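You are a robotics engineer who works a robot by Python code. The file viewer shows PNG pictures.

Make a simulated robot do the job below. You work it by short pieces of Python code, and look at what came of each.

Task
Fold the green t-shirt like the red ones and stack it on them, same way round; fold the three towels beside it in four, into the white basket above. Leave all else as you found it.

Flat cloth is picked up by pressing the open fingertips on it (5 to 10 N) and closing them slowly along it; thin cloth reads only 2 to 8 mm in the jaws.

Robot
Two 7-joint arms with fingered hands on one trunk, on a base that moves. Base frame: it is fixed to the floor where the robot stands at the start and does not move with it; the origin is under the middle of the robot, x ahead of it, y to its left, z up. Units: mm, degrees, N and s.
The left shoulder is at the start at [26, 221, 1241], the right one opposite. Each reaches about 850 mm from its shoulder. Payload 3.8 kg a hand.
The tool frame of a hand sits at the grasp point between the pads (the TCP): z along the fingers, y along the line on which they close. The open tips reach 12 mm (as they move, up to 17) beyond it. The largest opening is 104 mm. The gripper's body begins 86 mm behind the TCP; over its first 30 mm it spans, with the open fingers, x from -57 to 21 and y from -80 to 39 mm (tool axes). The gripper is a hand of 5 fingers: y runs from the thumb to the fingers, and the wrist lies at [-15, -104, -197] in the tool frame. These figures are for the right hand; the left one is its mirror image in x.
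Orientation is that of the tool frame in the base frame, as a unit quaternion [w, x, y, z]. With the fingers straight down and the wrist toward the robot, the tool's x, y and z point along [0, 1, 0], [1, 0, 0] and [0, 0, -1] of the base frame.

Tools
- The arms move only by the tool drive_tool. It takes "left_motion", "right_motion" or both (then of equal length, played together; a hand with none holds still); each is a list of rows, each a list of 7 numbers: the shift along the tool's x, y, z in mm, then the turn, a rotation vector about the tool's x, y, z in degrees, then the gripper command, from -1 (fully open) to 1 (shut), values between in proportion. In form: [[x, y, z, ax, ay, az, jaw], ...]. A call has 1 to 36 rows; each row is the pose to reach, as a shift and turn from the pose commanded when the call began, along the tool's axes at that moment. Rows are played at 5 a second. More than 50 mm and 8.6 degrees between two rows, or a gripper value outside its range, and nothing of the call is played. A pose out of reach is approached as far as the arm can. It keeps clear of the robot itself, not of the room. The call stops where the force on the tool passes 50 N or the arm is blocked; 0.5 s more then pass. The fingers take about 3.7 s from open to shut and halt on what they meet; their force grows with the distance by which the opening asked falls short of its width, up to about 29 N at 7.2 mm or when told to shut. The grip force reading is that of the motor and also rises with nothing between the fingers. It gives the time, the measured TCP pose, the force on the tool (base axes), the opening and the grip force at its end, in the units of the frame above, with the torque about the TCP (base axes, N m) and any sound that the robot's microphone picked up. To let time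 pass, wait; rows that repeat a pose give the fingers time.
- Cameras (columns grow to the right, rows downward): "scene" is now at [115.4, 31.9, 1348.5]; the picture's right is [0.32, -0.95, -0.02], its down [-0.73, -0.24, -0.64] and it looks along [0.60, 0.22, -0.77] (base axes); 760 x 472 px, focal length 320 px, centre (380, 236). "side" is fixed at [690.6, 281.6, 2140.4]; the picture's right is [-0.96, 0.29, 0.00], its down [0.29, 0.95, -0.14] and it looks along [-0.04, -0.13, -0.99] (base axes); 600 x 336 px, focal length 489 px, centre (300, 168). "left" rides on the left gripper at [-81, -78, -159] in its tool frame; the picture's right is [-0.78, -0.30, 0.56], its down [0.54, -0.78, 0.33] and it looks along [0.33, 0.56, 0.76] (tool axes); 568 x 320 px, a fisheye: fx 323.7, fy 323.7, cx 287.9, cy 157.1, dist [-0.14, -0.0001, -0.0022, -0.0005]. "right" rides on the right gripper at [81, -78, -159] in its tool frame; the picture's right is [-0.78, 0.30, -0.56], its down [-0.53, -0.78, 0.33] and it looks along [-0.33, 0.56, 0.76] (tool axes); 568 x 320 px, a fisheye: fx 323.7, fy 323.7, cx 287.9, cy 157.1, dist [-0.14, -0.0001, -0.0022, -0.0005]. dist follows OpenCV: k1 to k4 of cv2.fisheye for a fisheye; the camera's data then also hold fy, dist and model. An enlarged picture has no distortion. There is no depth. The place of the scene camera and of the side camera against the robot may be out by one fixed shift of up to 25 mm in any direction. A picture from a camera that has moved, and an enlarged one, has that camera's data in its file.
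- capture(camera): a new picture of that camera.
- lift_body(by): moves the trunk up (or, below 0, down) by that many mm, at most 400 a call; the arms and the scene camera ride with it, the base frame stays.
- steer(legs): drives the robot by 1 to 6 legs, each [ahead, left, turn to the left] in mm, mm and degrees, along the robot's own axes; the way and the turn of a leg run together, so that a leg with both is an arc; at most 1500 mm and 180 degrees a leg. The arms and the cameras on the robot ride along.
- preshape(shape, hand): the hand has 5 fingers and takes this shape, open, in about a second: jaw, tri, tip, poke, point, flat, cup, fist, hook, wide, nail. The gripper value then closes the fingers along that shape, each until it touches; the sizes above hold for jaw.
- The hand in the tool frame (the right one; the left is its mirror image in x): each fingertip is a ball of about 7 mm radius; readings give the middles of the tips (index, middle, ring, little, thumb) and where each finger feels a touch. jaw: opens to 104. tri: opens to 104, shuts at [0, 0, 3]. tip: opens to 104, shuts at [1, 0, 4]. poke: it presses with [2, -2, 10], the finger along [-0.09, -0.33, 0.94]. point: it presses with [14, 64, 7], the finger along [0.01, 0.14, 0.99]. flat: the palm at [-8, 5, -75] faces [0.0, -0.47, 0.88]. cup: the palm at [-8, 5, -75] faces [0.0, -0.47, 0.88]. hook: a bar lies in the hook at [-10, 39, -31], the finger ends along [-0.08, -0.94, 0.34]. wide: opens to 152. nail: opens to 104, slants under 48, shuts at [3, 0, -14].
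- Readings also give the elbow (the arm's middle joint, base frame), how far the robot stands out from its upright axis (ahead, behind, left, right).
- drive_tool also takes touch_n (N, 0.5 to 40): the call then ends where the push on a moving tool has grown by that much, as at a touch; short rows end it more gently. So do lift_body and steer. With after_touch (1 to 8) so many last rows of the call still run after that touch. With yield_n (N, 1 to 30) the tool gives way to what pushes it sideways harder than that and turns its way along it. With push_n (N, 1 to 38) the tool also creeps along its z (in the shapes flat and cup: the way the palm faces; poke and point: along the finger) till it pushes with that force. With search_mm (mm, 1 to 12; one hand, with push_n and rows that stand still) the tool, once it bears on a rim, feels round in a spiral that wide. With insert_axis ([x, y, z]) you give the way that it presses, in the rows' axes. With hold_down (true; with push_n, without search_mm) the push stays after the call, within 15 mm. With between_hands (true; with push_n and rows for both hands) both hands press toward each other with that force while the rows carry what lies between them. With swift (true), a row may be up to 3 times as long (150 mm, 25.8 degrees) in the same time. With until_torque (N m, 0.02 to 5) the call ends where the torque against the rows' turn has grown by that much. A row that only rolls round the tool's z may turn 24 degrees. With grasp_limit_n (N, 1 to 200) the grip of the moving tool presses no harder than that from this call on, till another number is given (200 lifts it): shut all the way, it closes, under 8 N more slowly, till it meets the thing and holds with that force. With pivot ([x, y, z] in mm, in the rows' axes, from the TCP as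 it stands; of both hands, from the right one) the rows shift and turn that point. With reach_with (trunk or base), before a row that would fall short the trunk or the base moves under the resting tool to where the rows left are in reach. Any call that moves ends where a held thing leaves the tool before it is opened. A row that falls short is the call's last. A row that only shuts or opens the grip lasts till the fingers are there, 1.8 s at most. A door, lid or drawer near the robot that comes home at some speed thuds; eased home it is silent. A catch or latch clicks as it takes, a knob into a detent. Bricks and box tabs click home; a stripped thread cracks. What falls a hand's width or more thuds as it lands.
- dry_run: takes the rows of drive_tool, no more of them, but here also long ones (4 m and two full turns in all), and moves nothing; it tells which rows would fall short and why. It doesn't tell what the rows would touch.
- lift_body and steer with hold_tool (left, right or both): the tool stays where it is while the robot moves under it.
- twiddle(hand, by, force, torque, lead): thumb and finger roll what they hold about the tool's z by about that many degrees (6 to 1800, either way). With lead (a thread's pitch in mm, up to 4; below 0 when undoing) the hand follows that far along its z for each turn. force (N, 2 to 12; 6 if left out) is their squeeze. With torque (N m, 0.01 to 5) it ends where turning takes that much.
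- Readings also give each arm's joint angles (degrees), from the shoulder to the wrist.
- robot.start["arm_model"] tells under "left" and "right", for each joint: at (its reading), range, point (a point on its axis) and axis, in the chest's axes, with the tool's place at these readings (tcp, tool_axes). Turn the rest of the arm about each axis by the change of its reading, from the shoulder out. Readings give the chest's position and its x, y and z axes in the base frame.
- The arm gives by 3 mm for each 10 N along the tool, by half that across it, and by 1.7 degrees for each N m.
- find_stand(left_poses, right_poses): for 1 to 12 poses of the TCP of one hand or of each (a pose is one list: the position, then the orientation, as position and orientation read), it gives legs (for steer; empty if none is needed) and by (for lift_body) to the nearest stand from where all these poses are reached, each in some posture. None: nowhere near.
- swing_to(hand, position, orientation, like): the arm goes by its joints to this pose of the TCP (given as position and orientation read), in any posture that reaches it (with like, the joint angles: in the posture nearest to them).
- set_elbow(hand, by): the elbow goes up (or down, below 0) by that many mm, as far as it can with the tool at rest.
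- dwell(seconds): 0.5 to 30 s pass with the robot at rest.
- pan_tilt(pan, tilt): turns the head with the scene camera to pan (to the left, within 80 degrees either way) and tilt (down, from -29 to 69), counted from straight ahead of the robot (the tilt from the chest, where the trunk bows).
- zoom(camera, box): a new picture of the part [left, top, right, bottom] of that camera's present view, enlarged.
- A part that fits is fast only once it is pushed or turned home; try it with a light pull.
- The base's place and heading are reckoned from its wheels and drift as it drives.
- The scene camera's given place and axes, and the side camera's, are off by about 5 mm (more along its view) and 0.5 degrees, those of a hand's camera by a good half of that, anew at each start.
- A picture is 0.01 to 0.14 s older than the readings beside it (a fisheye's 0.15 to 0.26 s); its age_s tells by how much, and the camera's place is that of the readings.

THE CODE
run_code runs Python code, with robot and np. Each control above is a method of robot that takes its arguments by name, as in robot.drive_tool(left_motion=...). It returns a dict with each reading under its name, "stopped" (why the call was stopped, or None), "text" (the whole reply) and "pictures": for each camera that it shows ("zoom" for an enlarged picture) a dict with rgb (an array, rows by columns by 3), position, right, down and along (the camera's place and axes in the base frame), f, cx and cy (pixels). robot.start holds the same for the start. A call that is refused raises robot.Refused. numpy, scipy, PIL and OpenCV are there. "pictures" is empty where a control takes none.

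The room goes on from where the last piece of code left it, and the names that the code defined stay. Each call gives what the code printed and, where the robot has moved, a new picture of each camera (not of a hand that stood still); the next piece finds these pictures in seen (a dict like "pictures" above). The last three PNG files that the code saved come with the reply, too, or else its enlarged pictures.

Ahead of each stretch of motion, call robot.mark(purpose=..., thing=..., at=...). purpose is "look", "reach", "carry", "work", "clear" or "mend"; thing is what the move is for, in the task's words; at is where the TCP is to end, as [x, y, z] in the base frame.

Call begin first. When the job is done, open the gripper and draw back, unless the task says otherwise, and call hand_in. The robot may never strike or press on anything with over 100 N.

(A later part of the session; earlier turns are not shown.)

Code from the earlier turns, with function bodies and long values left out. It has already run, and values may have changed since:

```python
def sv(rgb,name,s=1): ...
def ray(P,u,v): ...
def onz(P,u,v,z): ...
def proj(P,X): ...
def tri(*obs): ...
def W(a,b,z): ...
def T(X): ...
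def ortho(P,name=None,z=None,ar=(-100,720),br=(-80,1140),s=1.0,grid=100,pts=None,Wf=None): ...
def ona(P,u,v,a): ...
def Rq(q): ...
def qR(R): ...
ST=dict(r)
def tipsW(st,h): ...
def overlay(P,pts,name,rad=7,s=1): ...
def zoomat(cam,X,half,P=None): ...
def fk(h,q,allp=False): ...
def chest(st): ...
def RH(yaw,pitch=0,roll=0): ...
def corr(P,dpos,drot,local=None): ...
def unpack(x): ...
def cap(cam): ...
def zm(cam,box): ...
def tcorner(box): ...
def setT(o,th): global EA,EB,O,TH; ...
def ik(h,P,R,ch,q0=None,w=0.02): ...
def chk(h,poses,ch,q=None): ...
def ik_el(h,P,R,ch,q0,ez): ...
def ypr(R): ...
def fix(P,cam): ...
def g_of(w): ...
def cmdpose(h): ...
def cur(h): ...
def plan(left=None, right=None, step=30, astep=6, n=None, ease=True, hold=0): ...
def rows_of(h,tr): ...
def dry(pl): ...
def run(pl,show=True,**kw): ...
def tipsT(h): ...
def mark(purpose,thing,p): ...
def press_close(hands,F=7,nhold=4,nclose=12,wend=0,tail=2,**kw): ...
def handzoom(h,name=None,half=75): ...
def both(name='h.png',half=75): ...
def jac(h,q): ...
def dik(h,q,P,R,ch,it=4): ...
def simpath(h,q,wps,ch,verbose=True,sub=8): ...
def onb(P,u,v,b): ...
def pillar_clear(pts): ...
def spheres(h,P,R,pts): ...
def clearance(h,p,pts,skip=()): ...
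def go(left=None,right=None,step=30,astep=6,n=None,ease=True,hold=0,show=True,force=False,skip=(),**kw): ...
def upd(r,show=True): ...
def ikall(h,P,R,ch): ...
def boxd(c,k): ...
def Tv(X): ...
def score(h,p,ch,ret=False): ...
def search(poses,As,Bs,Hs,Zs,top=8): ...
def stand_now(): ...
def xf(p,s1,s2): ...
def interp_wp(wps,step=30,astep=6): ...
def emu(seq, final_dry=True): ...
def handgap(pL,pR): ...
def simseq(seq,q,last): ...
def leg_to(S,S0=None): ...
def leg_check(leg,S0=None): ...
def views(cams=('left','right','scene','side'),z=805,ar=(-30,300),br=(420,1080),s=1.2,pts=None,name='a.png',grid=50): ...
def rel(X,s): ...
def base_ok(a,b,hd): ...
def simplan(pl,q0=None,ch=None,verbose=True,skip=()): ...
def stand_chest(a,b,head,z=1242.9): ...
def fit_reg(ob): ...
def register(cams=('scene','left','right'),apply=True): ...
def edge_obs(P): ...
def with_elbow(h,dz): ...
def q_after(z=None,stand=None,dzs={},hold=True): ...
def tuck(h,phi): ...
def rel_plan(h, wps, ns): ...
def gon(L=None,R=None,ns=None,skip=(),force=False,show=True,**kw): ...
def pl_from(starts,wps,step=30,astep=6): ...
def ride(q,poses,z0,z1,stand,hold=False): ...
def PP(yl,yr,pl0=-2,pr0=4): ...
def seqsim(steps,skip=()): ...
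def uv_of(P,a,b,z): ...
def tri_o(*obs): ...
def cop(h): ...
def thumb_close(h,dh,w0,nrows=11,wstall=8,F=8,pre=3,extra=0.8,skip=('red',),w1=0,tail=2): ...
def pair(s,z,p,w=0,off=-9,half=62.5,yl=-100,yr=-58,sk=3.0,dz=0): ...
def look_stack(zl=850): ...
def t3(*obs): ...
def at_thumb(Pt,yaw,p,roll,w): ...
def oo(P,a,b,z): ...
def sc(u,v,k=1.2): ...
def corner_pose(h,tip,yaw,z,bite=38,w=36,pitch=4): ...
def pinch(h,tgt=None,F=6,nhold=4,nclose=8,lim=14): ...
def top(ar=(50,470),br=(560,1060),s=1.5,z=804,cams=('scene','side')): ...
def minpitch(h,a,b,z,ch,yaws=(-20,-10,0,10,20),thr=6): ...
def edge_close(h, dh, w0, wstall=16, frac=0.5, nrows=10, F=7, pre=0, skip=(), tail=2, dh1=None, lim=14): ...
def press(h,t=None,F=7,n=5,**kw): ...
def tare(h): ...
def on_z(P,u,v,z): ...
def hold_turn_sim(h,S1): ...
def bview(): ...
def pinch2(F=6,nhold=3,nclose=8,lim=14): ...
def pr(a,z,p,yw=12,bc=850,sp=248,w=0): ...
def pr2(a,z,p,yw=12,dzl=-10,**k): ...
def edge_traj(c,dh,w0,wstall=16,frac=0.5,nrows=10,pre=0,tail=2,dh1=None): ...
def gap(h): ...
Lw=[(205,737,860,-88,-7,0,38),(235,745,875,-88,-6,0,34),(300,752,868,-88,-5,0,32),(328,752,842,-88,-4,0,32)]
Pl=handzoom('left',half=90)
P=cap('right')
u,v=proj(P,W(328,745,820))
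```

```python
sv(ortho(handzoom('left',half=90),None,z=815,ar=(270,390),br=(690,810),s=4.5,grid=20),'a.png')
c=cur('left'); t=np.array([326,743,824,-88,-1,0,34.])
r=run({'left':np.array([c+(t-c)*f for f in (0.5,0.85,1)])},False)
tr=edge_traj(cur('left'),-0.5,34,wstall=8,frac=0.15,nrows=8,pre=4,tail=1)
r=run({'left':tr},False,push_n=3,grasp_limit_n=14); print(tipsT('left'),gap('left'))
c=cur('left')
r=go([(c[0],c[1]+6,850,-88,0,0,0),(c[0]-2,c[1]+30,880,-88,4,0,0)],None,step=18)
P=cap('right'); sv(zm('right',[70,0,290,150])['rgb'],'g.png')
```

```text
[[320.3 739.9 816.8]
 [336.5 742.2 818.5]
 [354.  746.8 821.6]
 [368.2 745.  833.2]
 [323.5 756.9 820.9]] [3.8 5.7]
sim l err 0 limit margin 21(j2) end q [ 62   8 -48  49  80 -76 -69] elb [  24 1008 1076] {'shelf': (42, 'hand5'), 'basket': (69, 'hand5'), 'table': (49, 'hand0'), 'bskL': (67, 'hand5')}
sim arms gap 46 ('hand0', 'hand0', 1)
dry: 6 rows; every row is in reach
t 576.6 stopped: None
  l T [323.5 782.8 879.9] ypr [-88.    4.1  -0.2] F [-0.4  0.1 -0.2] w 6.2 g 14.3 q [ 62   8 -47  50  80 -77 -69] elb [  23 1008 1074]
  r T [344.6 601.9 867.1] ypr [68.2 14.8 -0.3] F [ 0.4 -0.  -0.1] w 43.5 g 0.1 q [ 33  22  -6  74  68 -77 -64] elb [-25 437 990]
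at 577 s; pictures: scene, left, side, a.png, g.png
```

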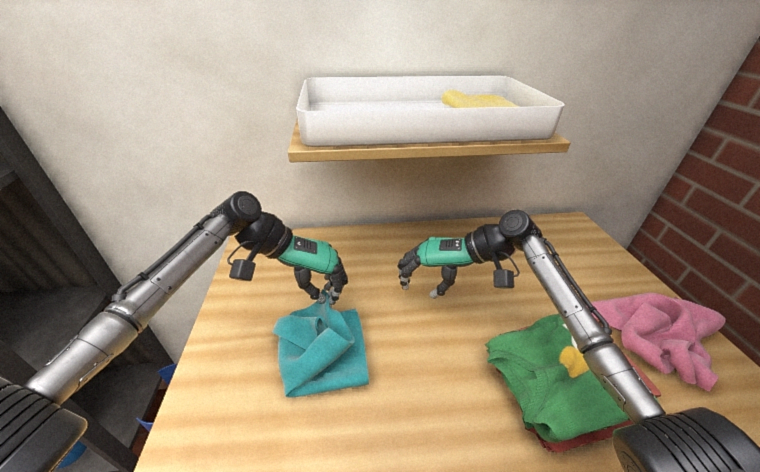

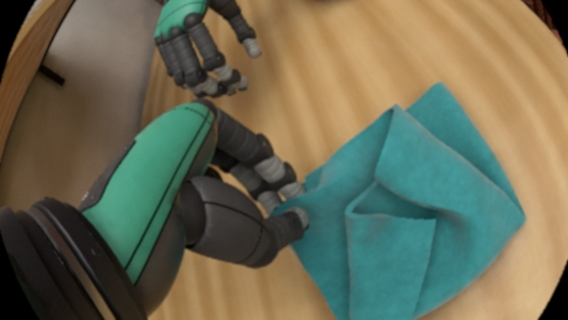

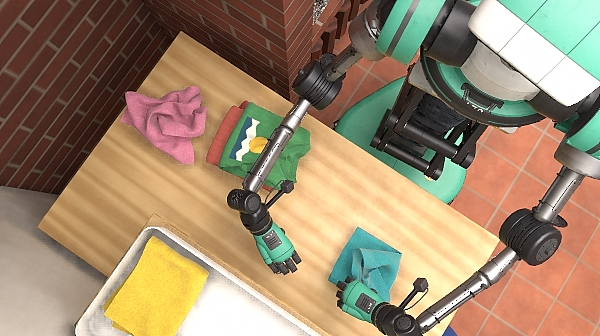

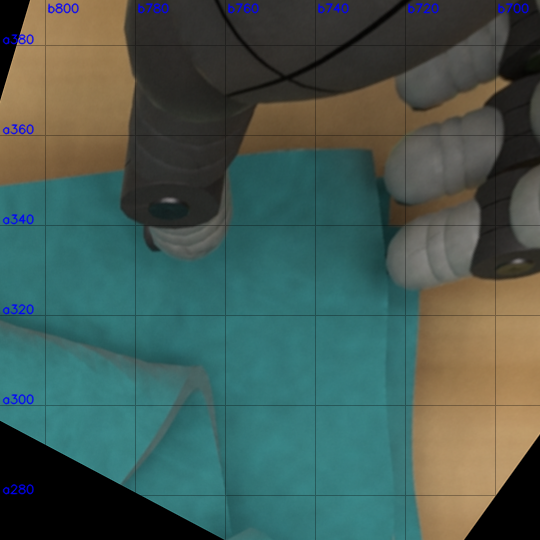

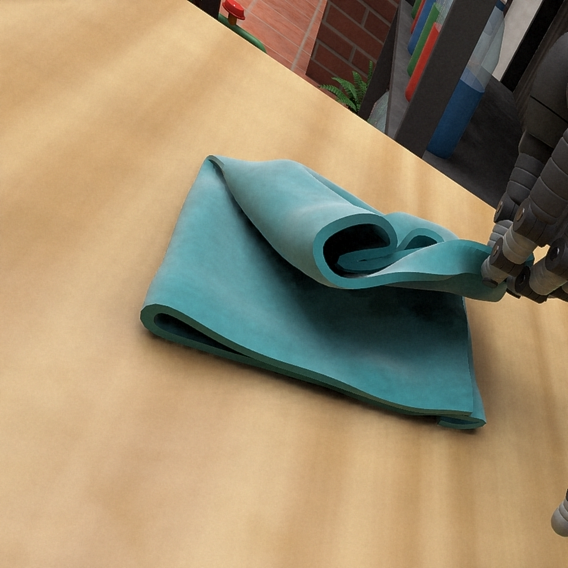

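```python
r=go([(312,845,908,-86,10,0,0),(300,912,885,-84,18,0,0),(294,948,850,-82,24,0,0)],None,step=28,show=False)
r=gon([(294,950,852,-82,24,0,24),(290,975,870,-82,22,0,28),(270,940,925,-84,10,0,34)],None,[4,2,4],show=False)
mark('reach','teal towel',(320,742,815))
r=go([(225,830,915,-87,-2,0,38),(206,750,880,-88,-7,0,40),(203,730,842,-88,-7,0,40)],[(342,630,868,74,12,0,44),(328,700,868,84,8,0,44),(322,742,842,90,7,0,44)],astep=7)
i1=ortho(handzoom('left',half=90),None,z=808,ar=(150,290),br=(670,810),s=4,grid=20); i2=ortho(handzoom('right',half=90),None,z=806,ar=(250,390),br=(680,820),s=4,grid=20)
sv(np.hstack([i1,i2]),'a.png'); both(half=85)
print(tipsT('left'),tipsT('right'))
```

```text
sim l err 0 limit margin 33(j6) end q [ 47  26 -29  51  99 -82 -90] elb [ -41 1100 1035] {'shelf': (66, 'hand5')}
dry: 9 rows; every row is in reach
sim l err 0 limit margin 30(j6) end q [ 49  34 -34  76  91 -84 -68] elb [ -51 1133 1054] {}
dry: 10 rows; every row is in reach
sim l err 0 limit margin 31(j6) end q [ 50  15 -58  84  65 -75 -41] elb [ -21 1038 1023] {'table': (59, 'hand0')}
sim r err 0 limit margin 31(j2) end q [ 46   9 -23  59  63 -81 -71] elb [  24  513 1016] {'pillar': (48, 'upper'), 'shelf': (42, 'hand5'), 'basket': (64, 'hand5'), 'table': (67, 'hand0'), 'red': (66, 'upper'), 'red2': (64, 'upper')}
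sim arms gap 34 ('hand1', 'hand1', 10)
dry: 11 rows; every row is in reach
t 584.2 stopped: None
  l T [202.7 730.2 842.8] ypr [-88.2  -6.7   0.1] F [-0.4 -0.   0.1] w 37.8 g 0.0 q [ 49  15 -57  84  64 -76 -42] elb [ -23 1037 1021]
  r T [321.9 742.4 841.5] ypr [89.9  7.2  0.3] F [ 0.  -0.3 -0.2] w 43.5 g 0.0 q [ 47  10 -26  59  66 -80 -70] elb [  26  507 1020]
[[197.  703.6 836.3]
 [215.3 704.9 835.8]
 [232.  703.1 839.5]
 [246.5 701.5 852.3]
 [202.1 757.4 843.1]] [[315.8 771.2 841.4]
 [332.6 770.4 841.2]
 [349.9 771.7 843.5]
 [365.3 772.9 857.8]
 [321.6 713.5 834.2]]
at 584 s; pictures: scene, right, left, side, a.png, h.png
```

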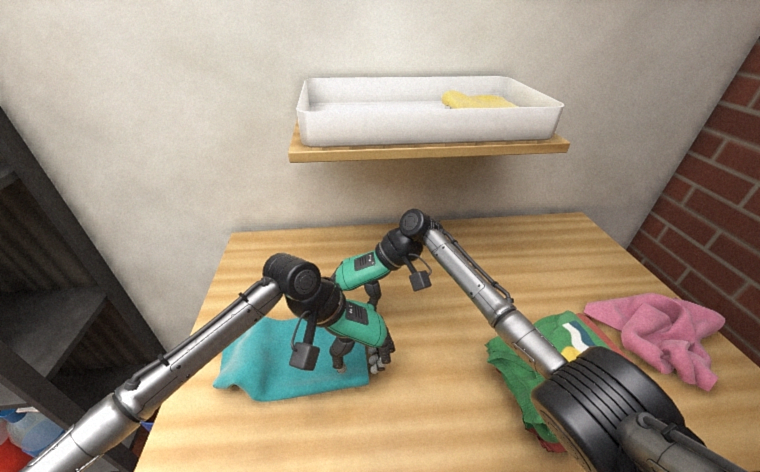

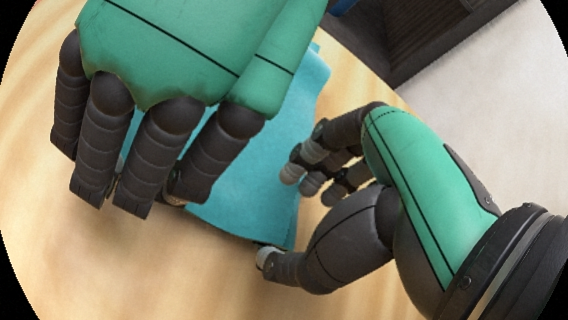

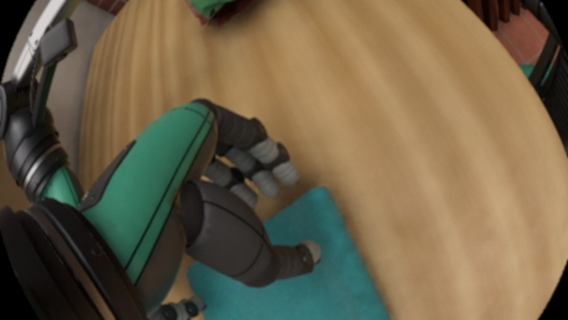

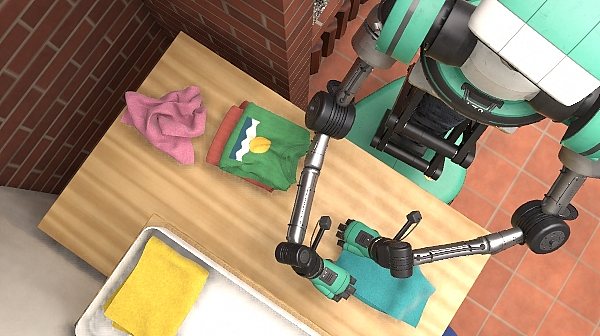

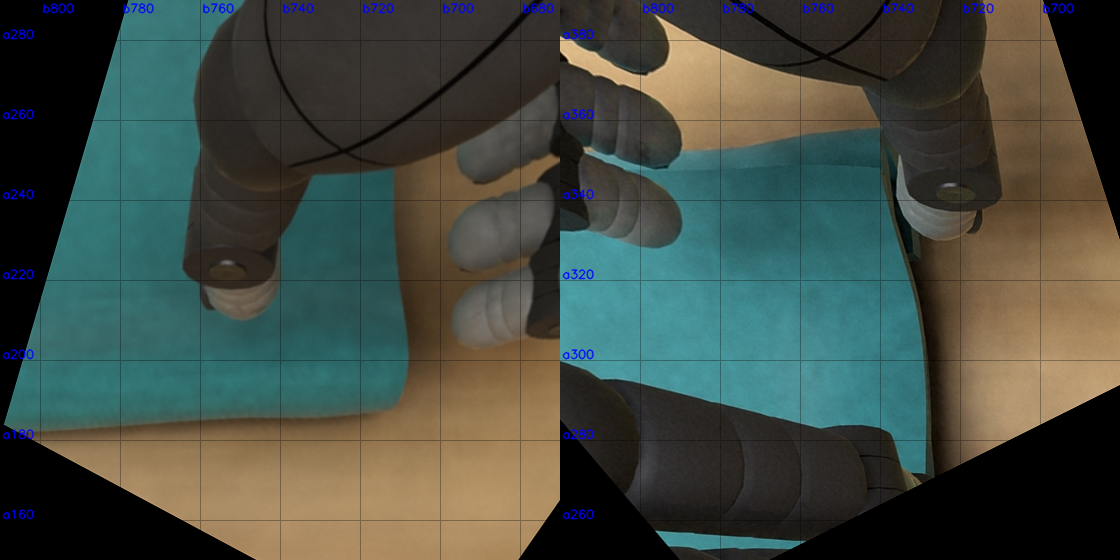

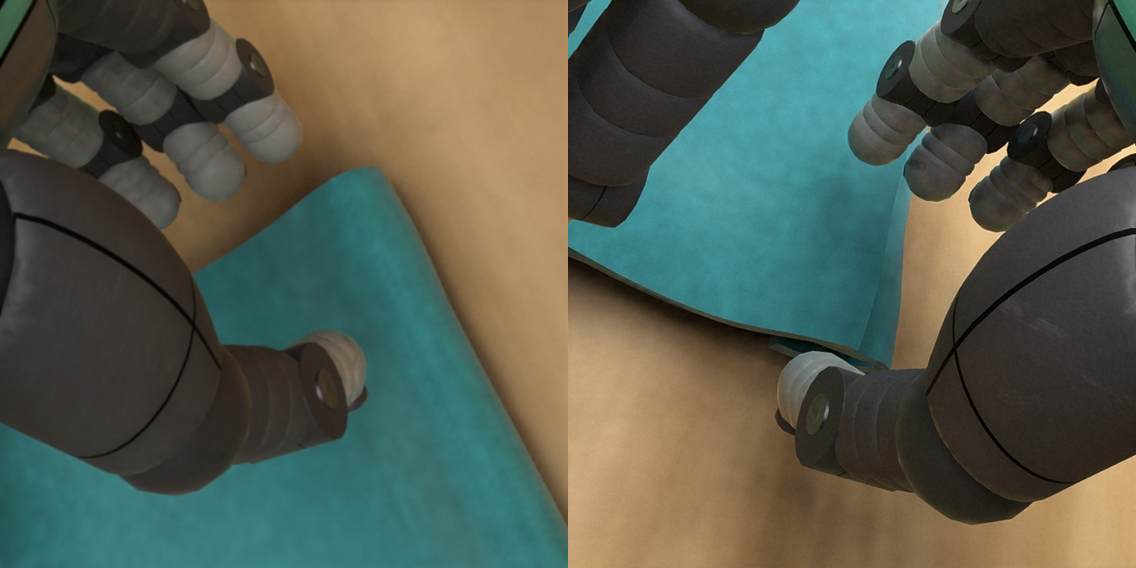

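```python
sv(zm('right',[235,215,315,275])['rgb'],'h.png')
sv(zm('left',[150,235,240,320])['rgb'],'g.png')
top(ar=(140,400),br=(660,1040),s=2.0,z=808,cams=('scene','side'))
```

```text
at 584 s; pictures: h.png, g.png, a.png
```

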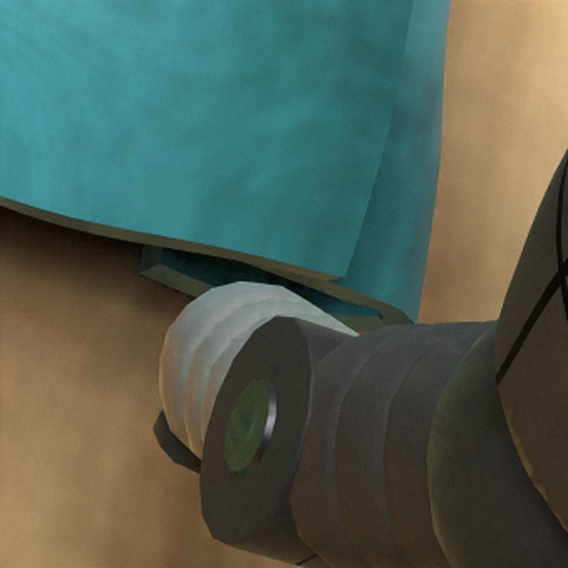

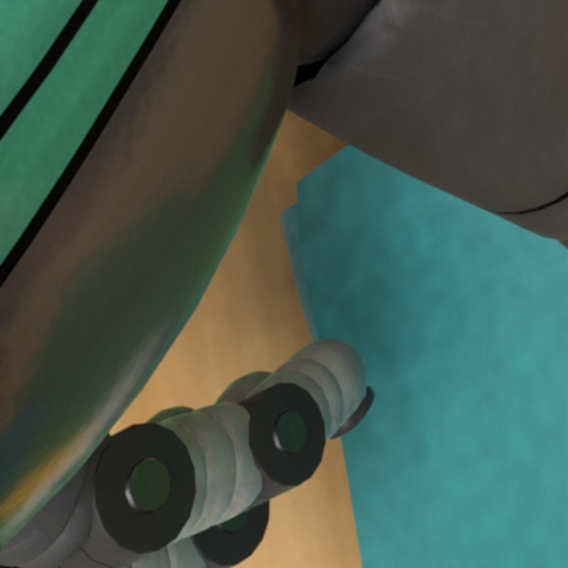

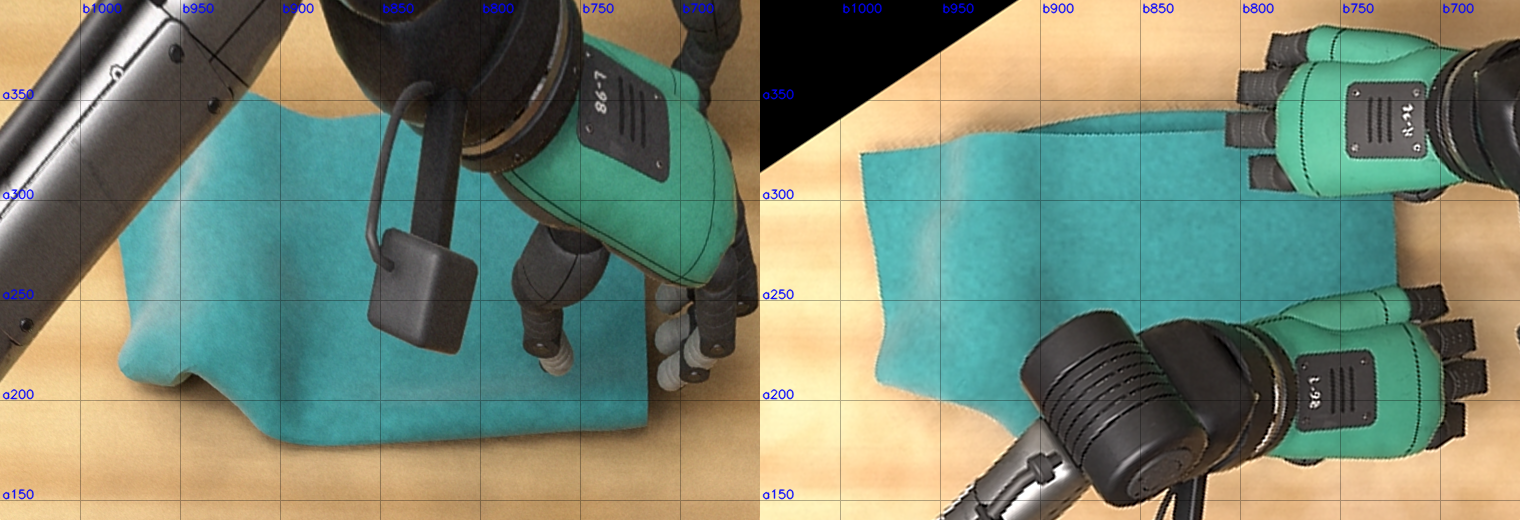

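```python
mark('mend','teal towel',(338,745,820))
r=go([(205,760,885,-84,-6,0,38),(240,870,905,-50,-4,0,36),(300,955,885,-15,-2,0,34),(320,975,845,-2,-2,0,34)],[(325,735,865,86,7,0,42),(335,715,875,55,5,0,38),(338,735,865,15,3,0,34),(338,745,840,2,2,0,34)],astep=7.5)
i1=ortho(handzoom('left',half=85),None,z=806,ar=(260,380),br=(920,1040),s=4.5,grid=20); i2=ortho(handzoom('right',half=85),None,z=812,ar=(290,410),br=(690,810),s=4.5,grid=20)
sv(np.hstack([i1,i2]),'a.png'); both()
print(tipsT('left'),tipsT('right'))
top(ar=(140,400),br=(660,1040),s=2.0,z=808,cams=('scene','side')); import shutil; shutil.copy('a.png','b.png'); sv(np.hstack([i1,i2]),'a.png')
```

```text
sim l err 0 limit margin 35(j6) end q [ 39  32 -39  89  30 -67  26] elb [ -79 1121 1016] {'table': (65, 'hand0')}
sim r err 0 limit margin 23(j2) end q [ 30   1 -28  85  -7 -74  32] elb [-42 550 964] {'shelf': (41, 'hand5'), 'basket': (63, 'hand5'), 'table': (63, 'hand0'), 'red2': (52, 'upper')}
sim arms gap 21 ('hand4', 'hand4', 14)
dry: 15 rows; every row is in reach
t 587.7 stopped: None
  l T [320.3 974.4 845.2] ypr [-2.  -1.7  0.2] F [-0.8  0.3 -0.3] w 33.2 g 0.0 q [ 39  32 -40  89  30 -67  27] elb [ -79 1122 1018]
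  r T [338.2 744.3 840.2] ypr [ 2.   2.1 -0.2] F [-0.3 -0.3 -0.3] w 35.6 g 0.0 q [ 38  12 -42  85   3 -74  44] elb [-11 504 985]
[[ 344.3  968.   840.6]
 [ 344.4  984.4  840.2]
 [ 347.  1000.7  844.8]
 [ 348.  1015.2  857.3]
 [ 295.   975.2  843.2]] [[362.1 751.2 836.4]
 [362.4 734.2 837.2]
 [364.3 717.3 839.7]
 [365.8 702.4 853.3]
 [313.4 743.9 837. ]]
at 588 s; pictures: scene, right, left, side, h.png, b.png, a.png
```

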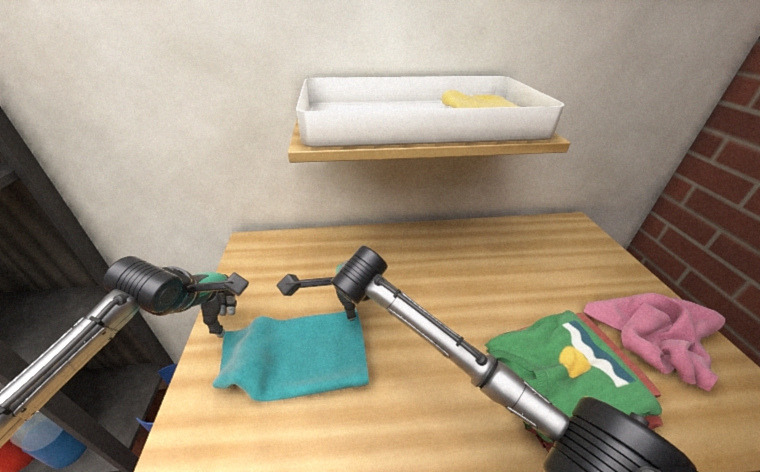

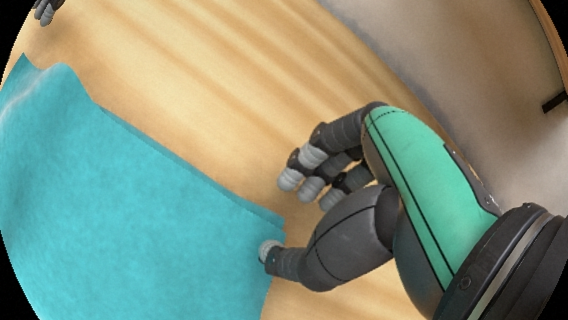

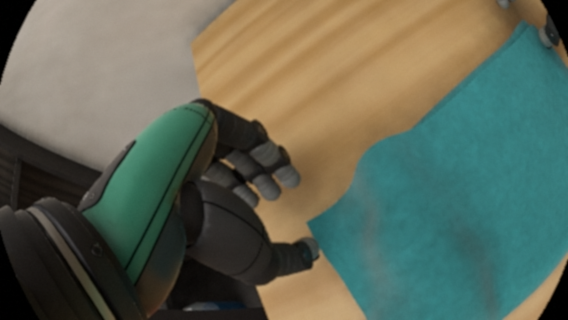

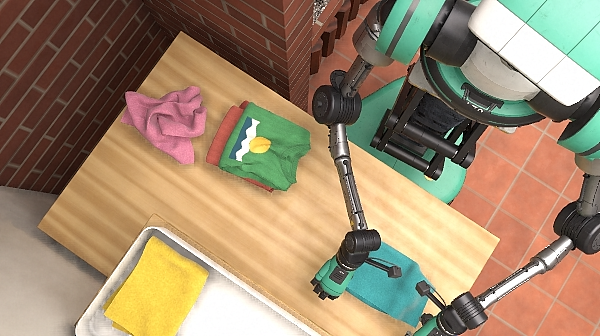

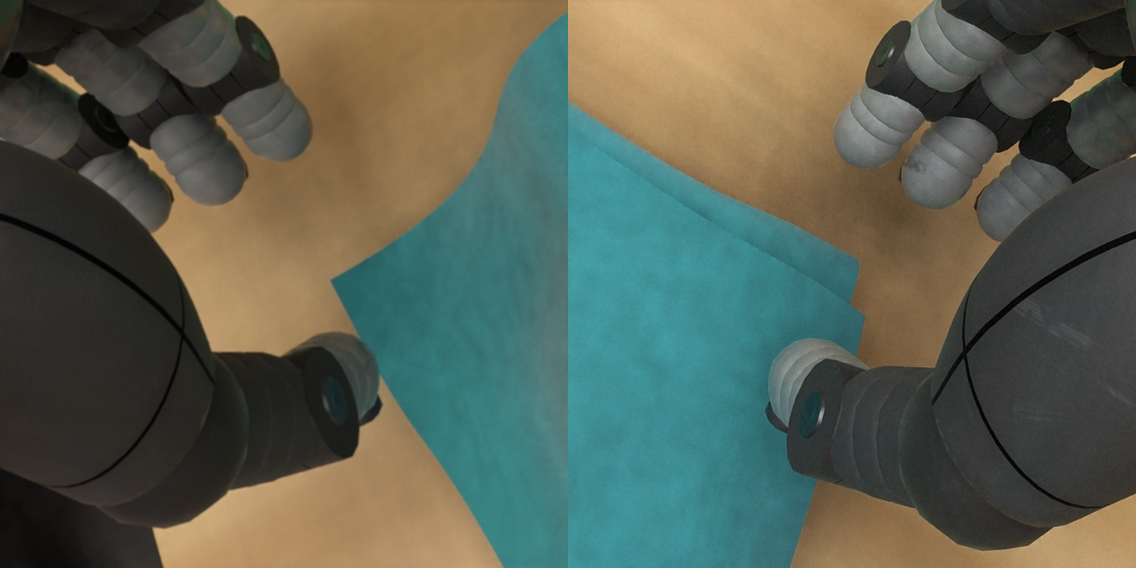

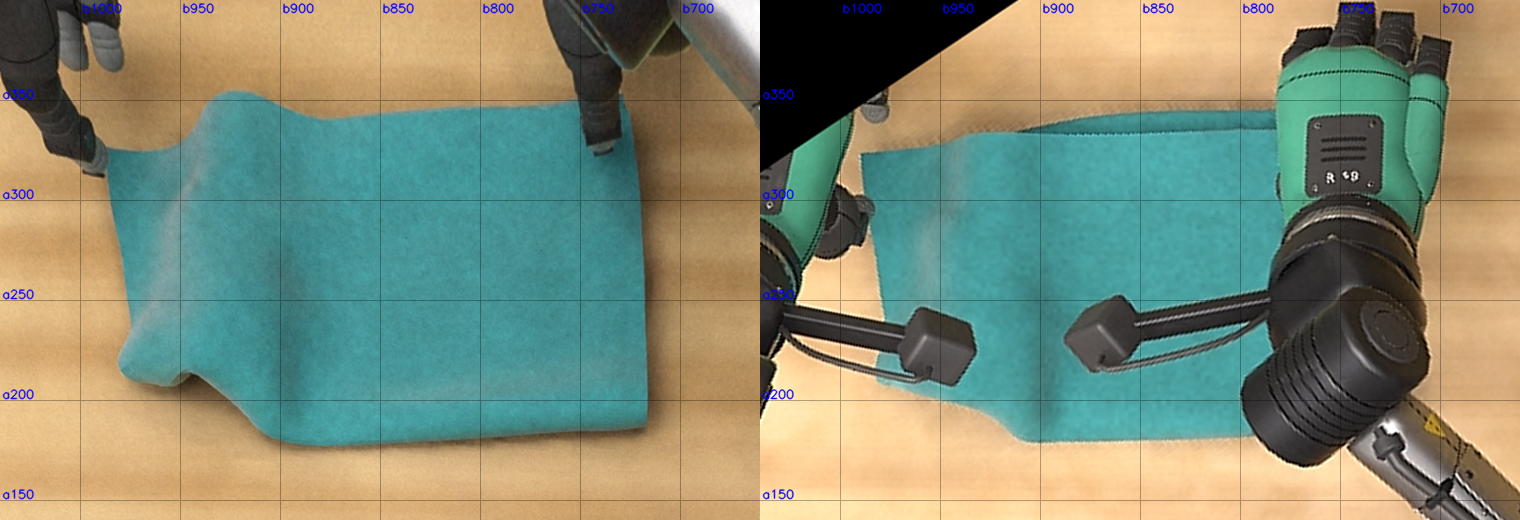

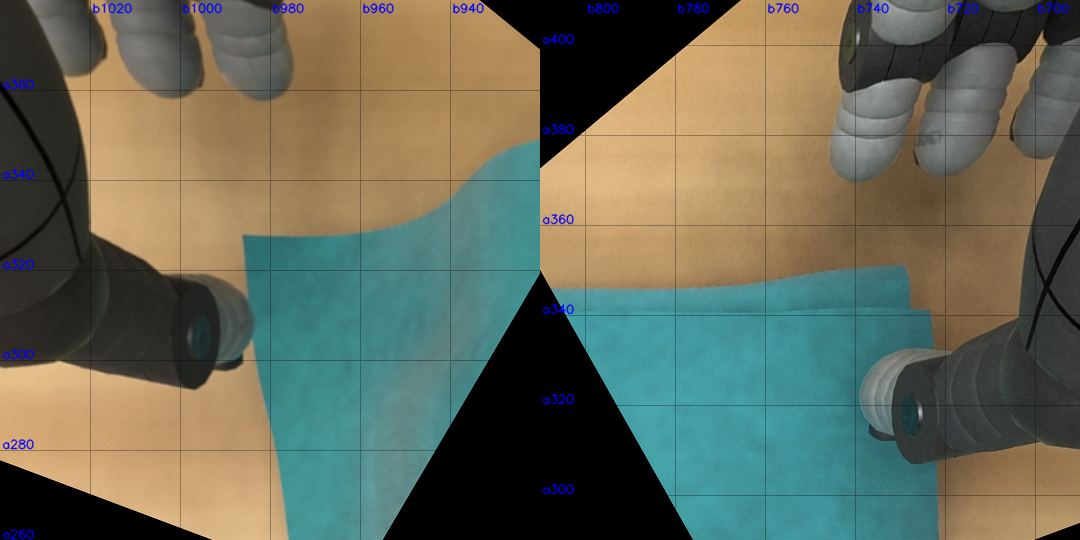

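```python
r=go([(316,971,820,-2,-2.2,0,36)],[(328,738,826,2,1.5,0,36)],step=12,show=False)
tare('left'); tare('right')
pl={'left':edge_traj(cur('left'),-1.8,36,wstall=8,frac=0.05,nrows=9,pre=4),'right':edge_traj(cur('right'),1.2,36,wstall=8,frac=0.15,nrows=9,pre=4)}
ok,_=simplan(pl)
r=run(pl,False,push_n=5,grasp_limit_n=14)
print(tipsT('left'),tipsT('right'),gap('left'),gap('right'))
cl,cr=cur('left'),cur('right')
r=gon([(cl[0],cl[1],824,-2,-4,0,0),(cl[0]-4,cl[1]+2,852,-4,-2,0,0)],[(cr[0],cr[1],830,2,0,0,0),(cr[0]-8,cr[1],856,4,-2,0,0)],[3,3])
print(gap('left'),gap('right')); both(half=70)
```

```text
sim l err 0 limit margin 48(j6) end q [ 38  32 -40  87  29 -64  27] elb [ -83 1118 1011] {'table': (40, 'hand0')}
sim r err 0 limit margin 34(j2) end q [ 36  13 -42  86   3 -74  45] elb [-20 496 979] {'table': (48, 'hand0'), 'red2': (51, 'upper')}
sim arms gap 20 ('hand4', 'hand4', 0)
dry: 4 rows; every row is in reach
sim l err 0 limit margin 47(j6) end q [ 37  32 -40  88  30 -67  27] elb [ -85 1121 1011] {'table': (39, 'hand0')}
sim r err 0 limit margin 35(j2) end q [ 33  14 -42  90   1 -73  46] elb [-29 490 973] {'table': (48, 'hand0'), 'red2': (51, 'upper')}
sim arms gap 22 ('hand4', 'hand4', 0)
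[[ 315.9  965.6  807.9]
 [ 316.3  982.3  808.1]
 [ 314.  1000.   810.6]
 [ 318.  1015.4  822.3]
 [ 300.   970.7  812.1]] [[331.  744.5 814.6]
 [332.7 727.4 815.1]
 [327.7 709.9 817.1]
 [330.3 695.  830.4]
 [312.6 738.9 817.1]] [3.2 6.4] [5.4 9.2]
sim l err 0 limit margin 47(j6) end q [ 37  35 -38  94  32 -68  26] elb [ -93 1134 1017] {'table': (34, 'hand0')}
sim r err 0 limit margin 33(j6) end q [ 36  13 -40  91   8 -81  41] elb [-16 493 982] {'table': (44, 'hand0'), 'red2': (52, 'upper')}
sim arms gap 24 ('hand4', 'hand4', 2)
dry: 6 rows; every row is in reach
t 594.3 stopped: None
  l T [299.3 973.5 850.8] ypr [-4.1 -2.5  0.4] F [-0.4 -0.  -0.1] w 8.9 g 13.8 q [ 37  35 -38  94  31 -69  26] elb [ -92 1133 1017]
  r T [310.8 737.8 853.8] ypr [ 4.1 -2.4  0.1] F [-0.2 -0.4 -0.2] w 4.3 g 14.2 q [ 36  13 -40  91   8 -81  40] elb [-16 494 982]
[3.8 5.9] [4.5 7.1]
at 595 s; pictures: scene, right, left, side, h.png
```

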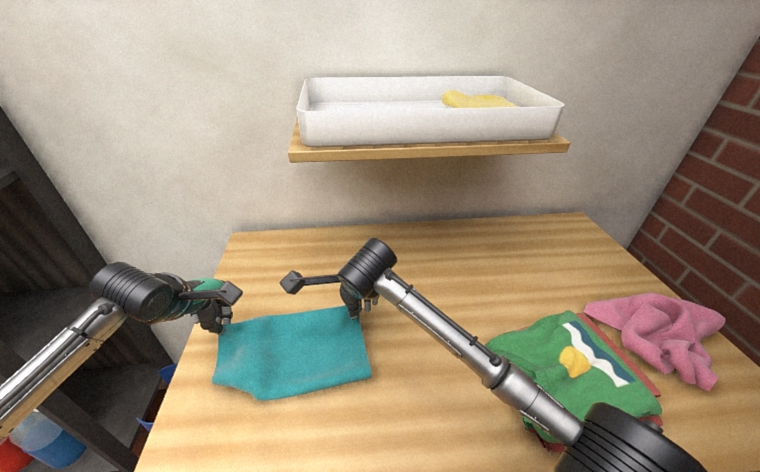

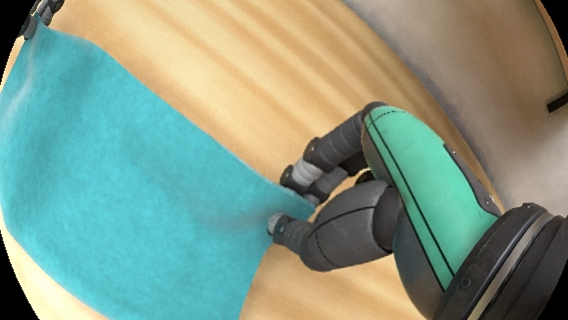

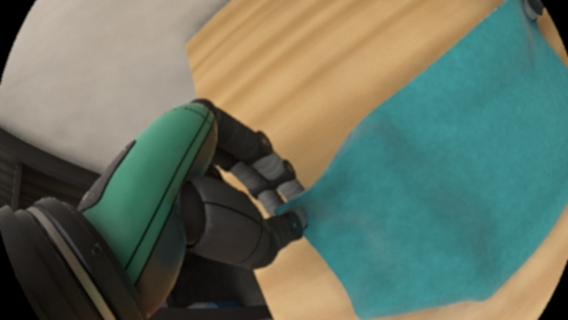

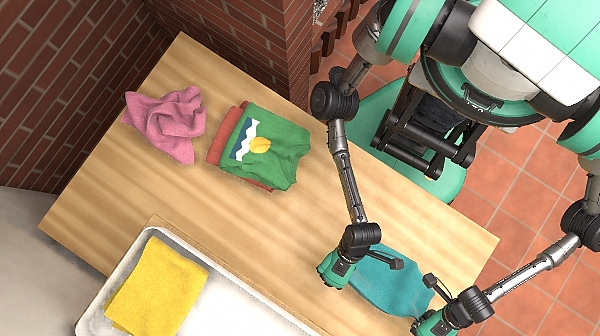

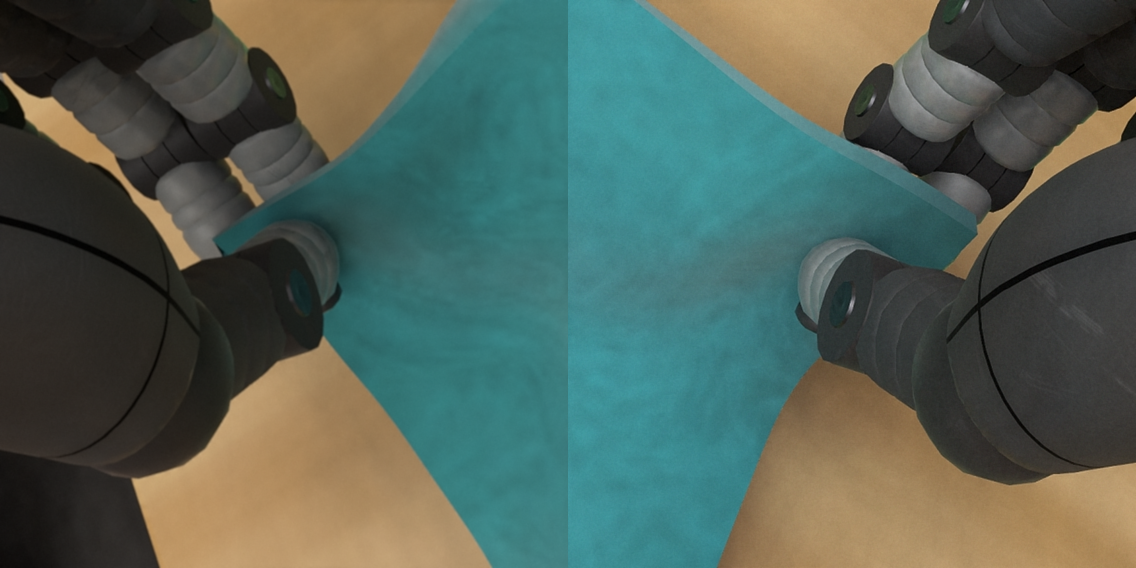

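```python
mark('mend','teal towel',(335,745,1200))
r=go([(285,980,930,-7,2,0,0),(295,985,1040,-10,12,0,0),(335,988,1155,-12,25,0,0)],[(288,740,930,7,2,0,0),(295,743,1040,10,12,0,0),(335,745,1155,12,25,0,0)],step=26,show=False)
print(r['stopped'])
r=upd(robot.lift_body(by=45))
sv(zm('scene',[170,90,480,380])['rgb'],'a.png')
sv(zm('right',[0,130,200,320])['rgb'],'g.png')
sv(zm('left',[380,140,568,320])['rgb'],'h.png')
```

```text
sim l err 0 limit margin 30(j4) end q [ 53  41 -24 109  45 -72  19] elb [ -60 1168 1086] {}
sim r err 0 limit margin 20(j6) end q [ 55  14 -33 111  11 -91  32] elb [  51  494 1053] {'shelf': (64, 'hand0'), 'basket': (49, 'hand0'), 'red2': (52, 'upper')}
sim arms gap 33 ('hand4', 'hand4', 0)
dry: 14 rows; every row is in reach
None
t 599.3 stopped: None
  l T [ 335.9  989.9 1199.1] ypr [-11.7  25.   -0.2] F [-0.3  0.3  0.2] w 9.2 g 13.8 q [ 50  38 -21 107  43 -73  16] elb [ -63 1154 1124]
  r T [ 335.8  744.9 1199.6] ypr [12.  24.9 -0. ] F [-0.  -0.4 -0.3] w 4.1 g 14.4 q [ 49   6 -27 109   4 -90  24] elb [  30  530 1082]
at 601 s; pictures: scene, right, left, side, a.png, g.png, h.png
```

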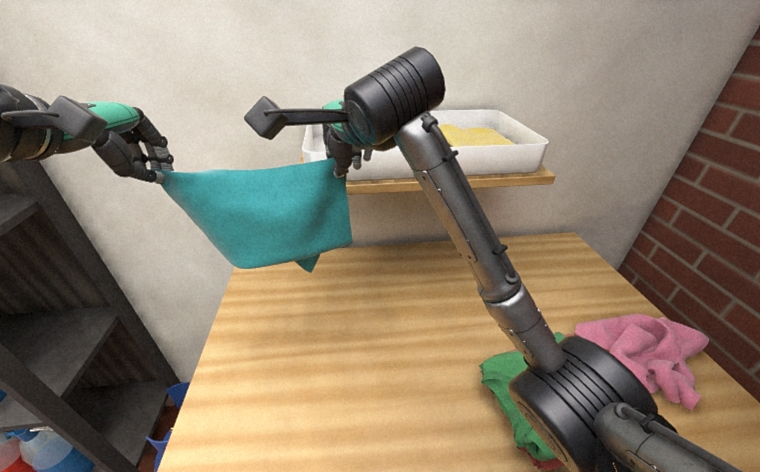

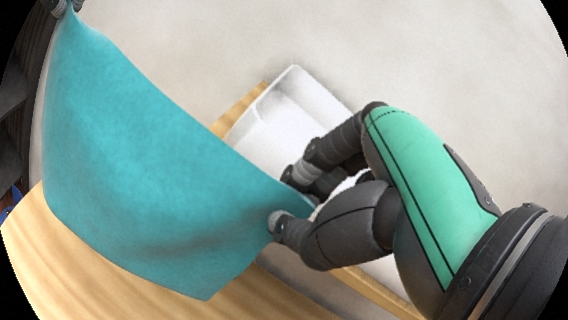

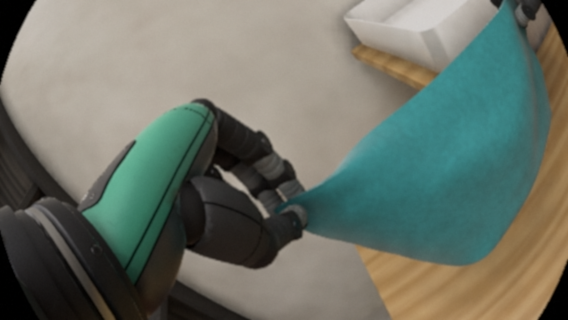

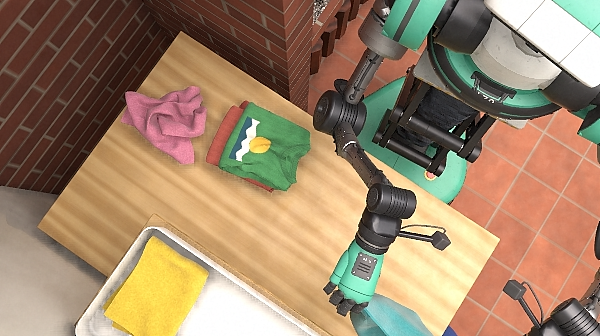

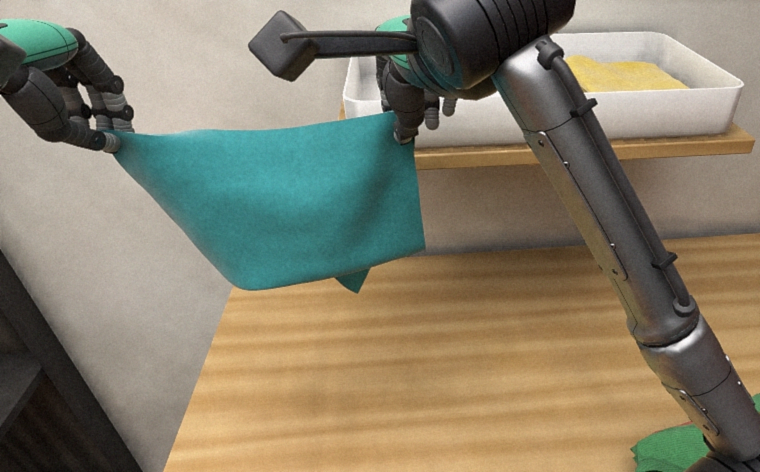

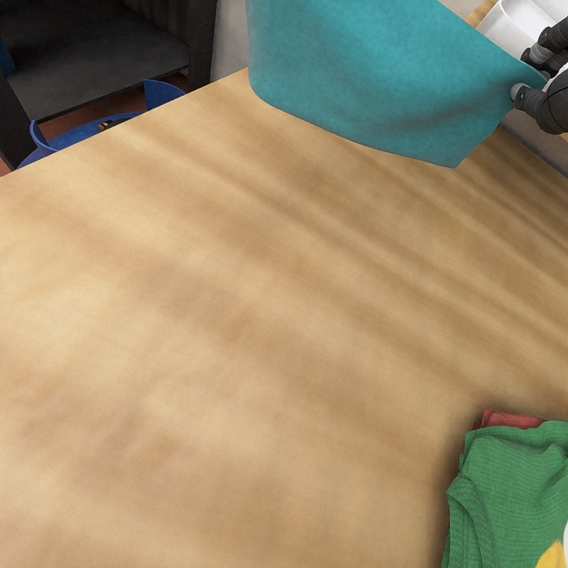

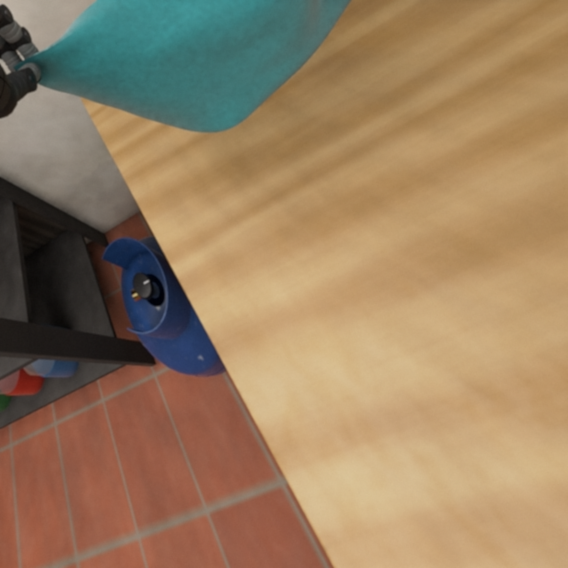

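```python
P=cap('side'); u,v=proj(P,ST['right_position']); print(u,v)
sv(zm('side',[u-35,v-30,u+75,min(336,v+35)])['rgb'],'a.png')
P=cap('left'); u,v=proj(P,ST['right_position']); print(u,v); sv(zm('left',[u-50,max(0,v-30),min(568,u+40),v+70])['rgb'],'h.png')
P=cap('scene'); u,v=proj(P,ST['right_position']); sv(zm('scene',[u-35,v-25,u+45,v+40])['rgb'],'b.png')
print(ST['right_fingertips'])
```

```text
349.2836524633554 298.08113469822945
514.9576304464524 13.169348607488445
[[5.8, 11.9, 4.4], [-10.8, 10.5, 5.2], [-28.3, 2.7, 1.0], [-42.6, 5.0, -12.3], [1.8, -6.0, 2.5]]
at 601 s; pictures: a.png, h.png, b.png
```

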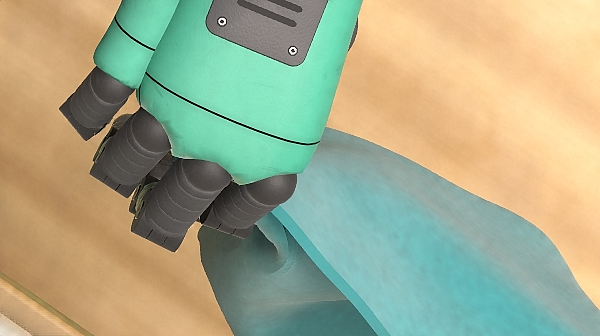

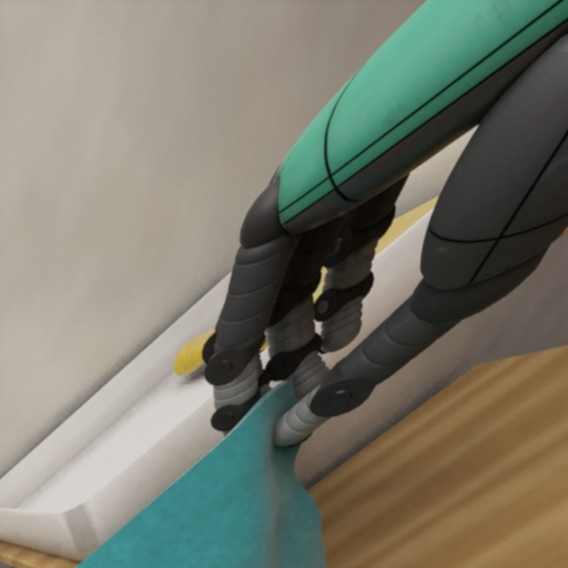

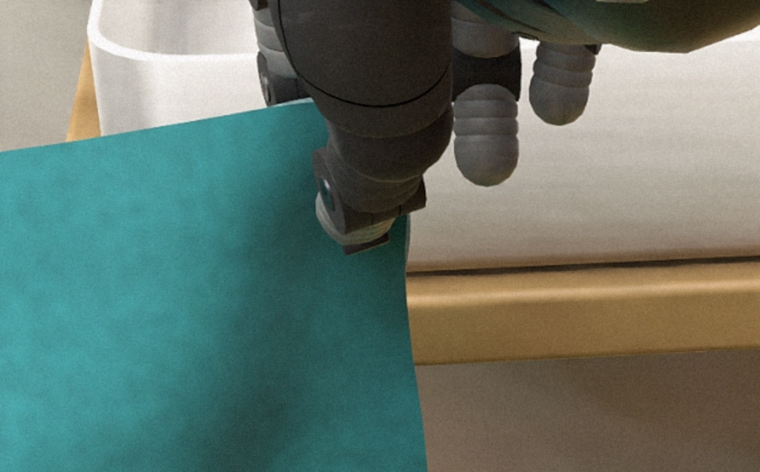

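```python
c=cur('right')
r=run({'right':np.array([c]*6)},grasp_limit_n=30)
print(ST['right_fingertips'],gap('right'))
handzoom('right','h.png',half=60)
```

```text
t 601.8 stopped: None
  l T [ 335.2  989.6 1200.3] ypr [-11.7  25.1  -0.2] F [-0.5  0.4  0.2] w 9.2 g 14.1 q [ 50  38 -21 107  43 -73  16] elb [ -63 1154 1124]
  r T [ 335.3  744.6 1200.8] ypr [12.  25.1 -0.1] F [-0.  -0.4 -0.3] w 1.6 g 29.0 q [ 49   6 -27 109   4 -90  24] elb [  31  529 1083]
[[7.4, 12.5, 5.4], [-11.8, 9.3, 4.4], [-28.3, 1.8, 0.4], [-43.3, 4.3, -11.6], [4.2, -3.6, 1.1]] [3.  6.8]
at 602 s; pictures: scene, side, h.png
```

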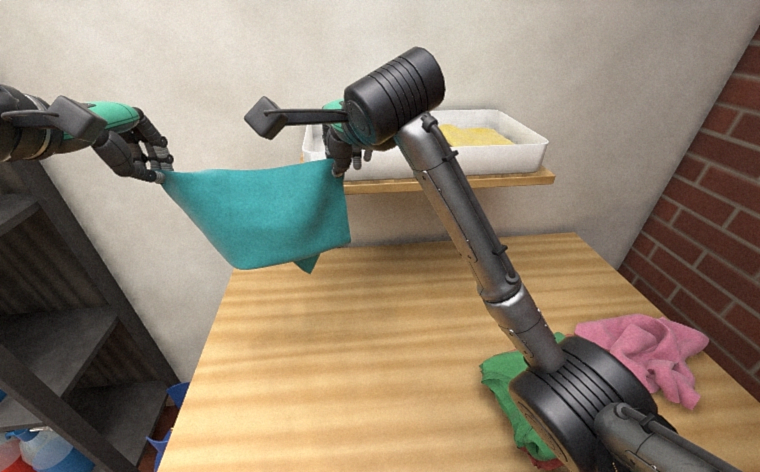

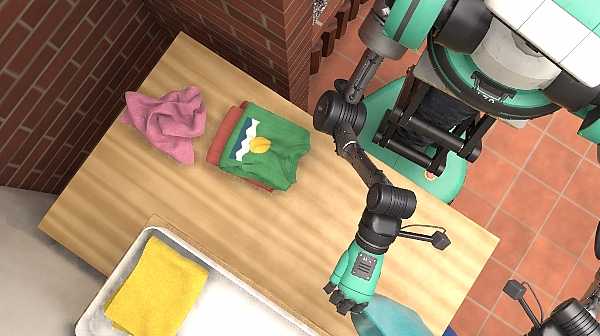

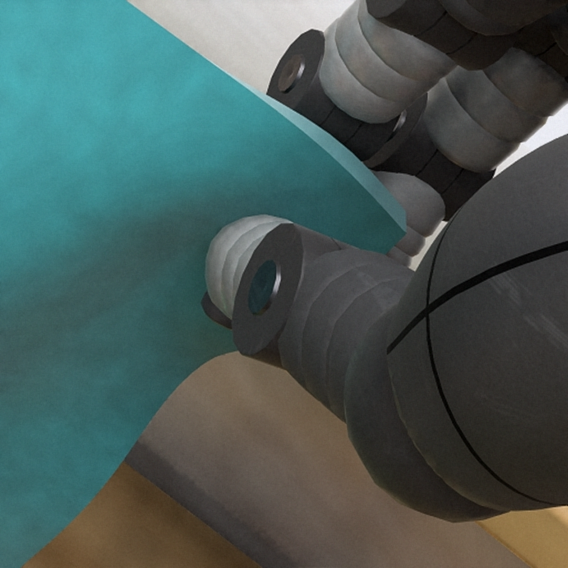

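```python
mark('mend','teal towel',(315,745,836))
r=go([(280,989,1090,-10,14,0,0),(232,988,980,-8,0,0,0),(275,987,895,-7,-4,0,0),(308,987,845,-6,-4,0,0)],[(280,745,1090,10,14,0,0),(232,745,980,8,0,0,0),(280,745,890,7,-4,0,0),(315,745,836,6,-4,0,0)],step=30,show=False,grasp_limit_n=14)
c=cur('right')
tr=[np.r_[c[0]+w/2*0.9,c[1:6],w] for w in (6,10,14,14,14)]
r=run({'right':np.array(tr)})
print(ST['right_fingertips'],gap('right'))
handzoom('right','h.png',half=60)
P=cap('side'); u,v=proj(P,W(330,760,820)); sv(zm('side',[u-35,v-25,u+45,min(336,v+35)])['rgb'],'a.png')
P=cap('left'); u,v=proj(P,ST['right_position']); print(u,v); sv(zm('left',[u-50,max(0,v-30),min(568,u+40),v+60])['rgb'],'g.png')
```

```text
sim l err 0 limit margin 27(j4) end q [ 34  29 -36  81  32 -62  17] elb [ -95 1109 1051] {'table': (64, 'hand0')}
sim r err 0 limit margin 17(j6) end q [ 30   5 -33  78   2 -71  32] elb [ -42  532 1015] {'basket': (67, 'hand0'), 'table': (55, 'hand0')}
sim arms gap 42 ('hand4', 'hand4', 15)
dry: 16 rows; every row is in reach
t 607.2 stopped: None
  l T [308.3 986.  844.8] ypr [-6.2 -3.9 -0.1] F [-0.3  0.1 -0.1] w 7.0 g 14.1 q [ 34  29 -36  81  31 -62  16] elb [ -95 1107 1050]
  r T [320.3 746.  835.6] ypr [ 6.2 -4.1 -0. ] F [-0.4 -0.2  0.2] w 13.2 g 6.2 q [ 36  10 -43  76   9 -70  39] elb [ -20  509 1033]
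[[5.8, 10.4, 2.8], [-10.5, 12.4, 3.2], [-28.2, 9.9, 0.0], [-43.5, 12.1, -11.8], [0.8, -8.2, 1.1]] [5.3 9.6]
517.7498144847975 6.698927407950578
at 607 s; pictures: scene, right, left, side, h.png, a.png, g.png
```

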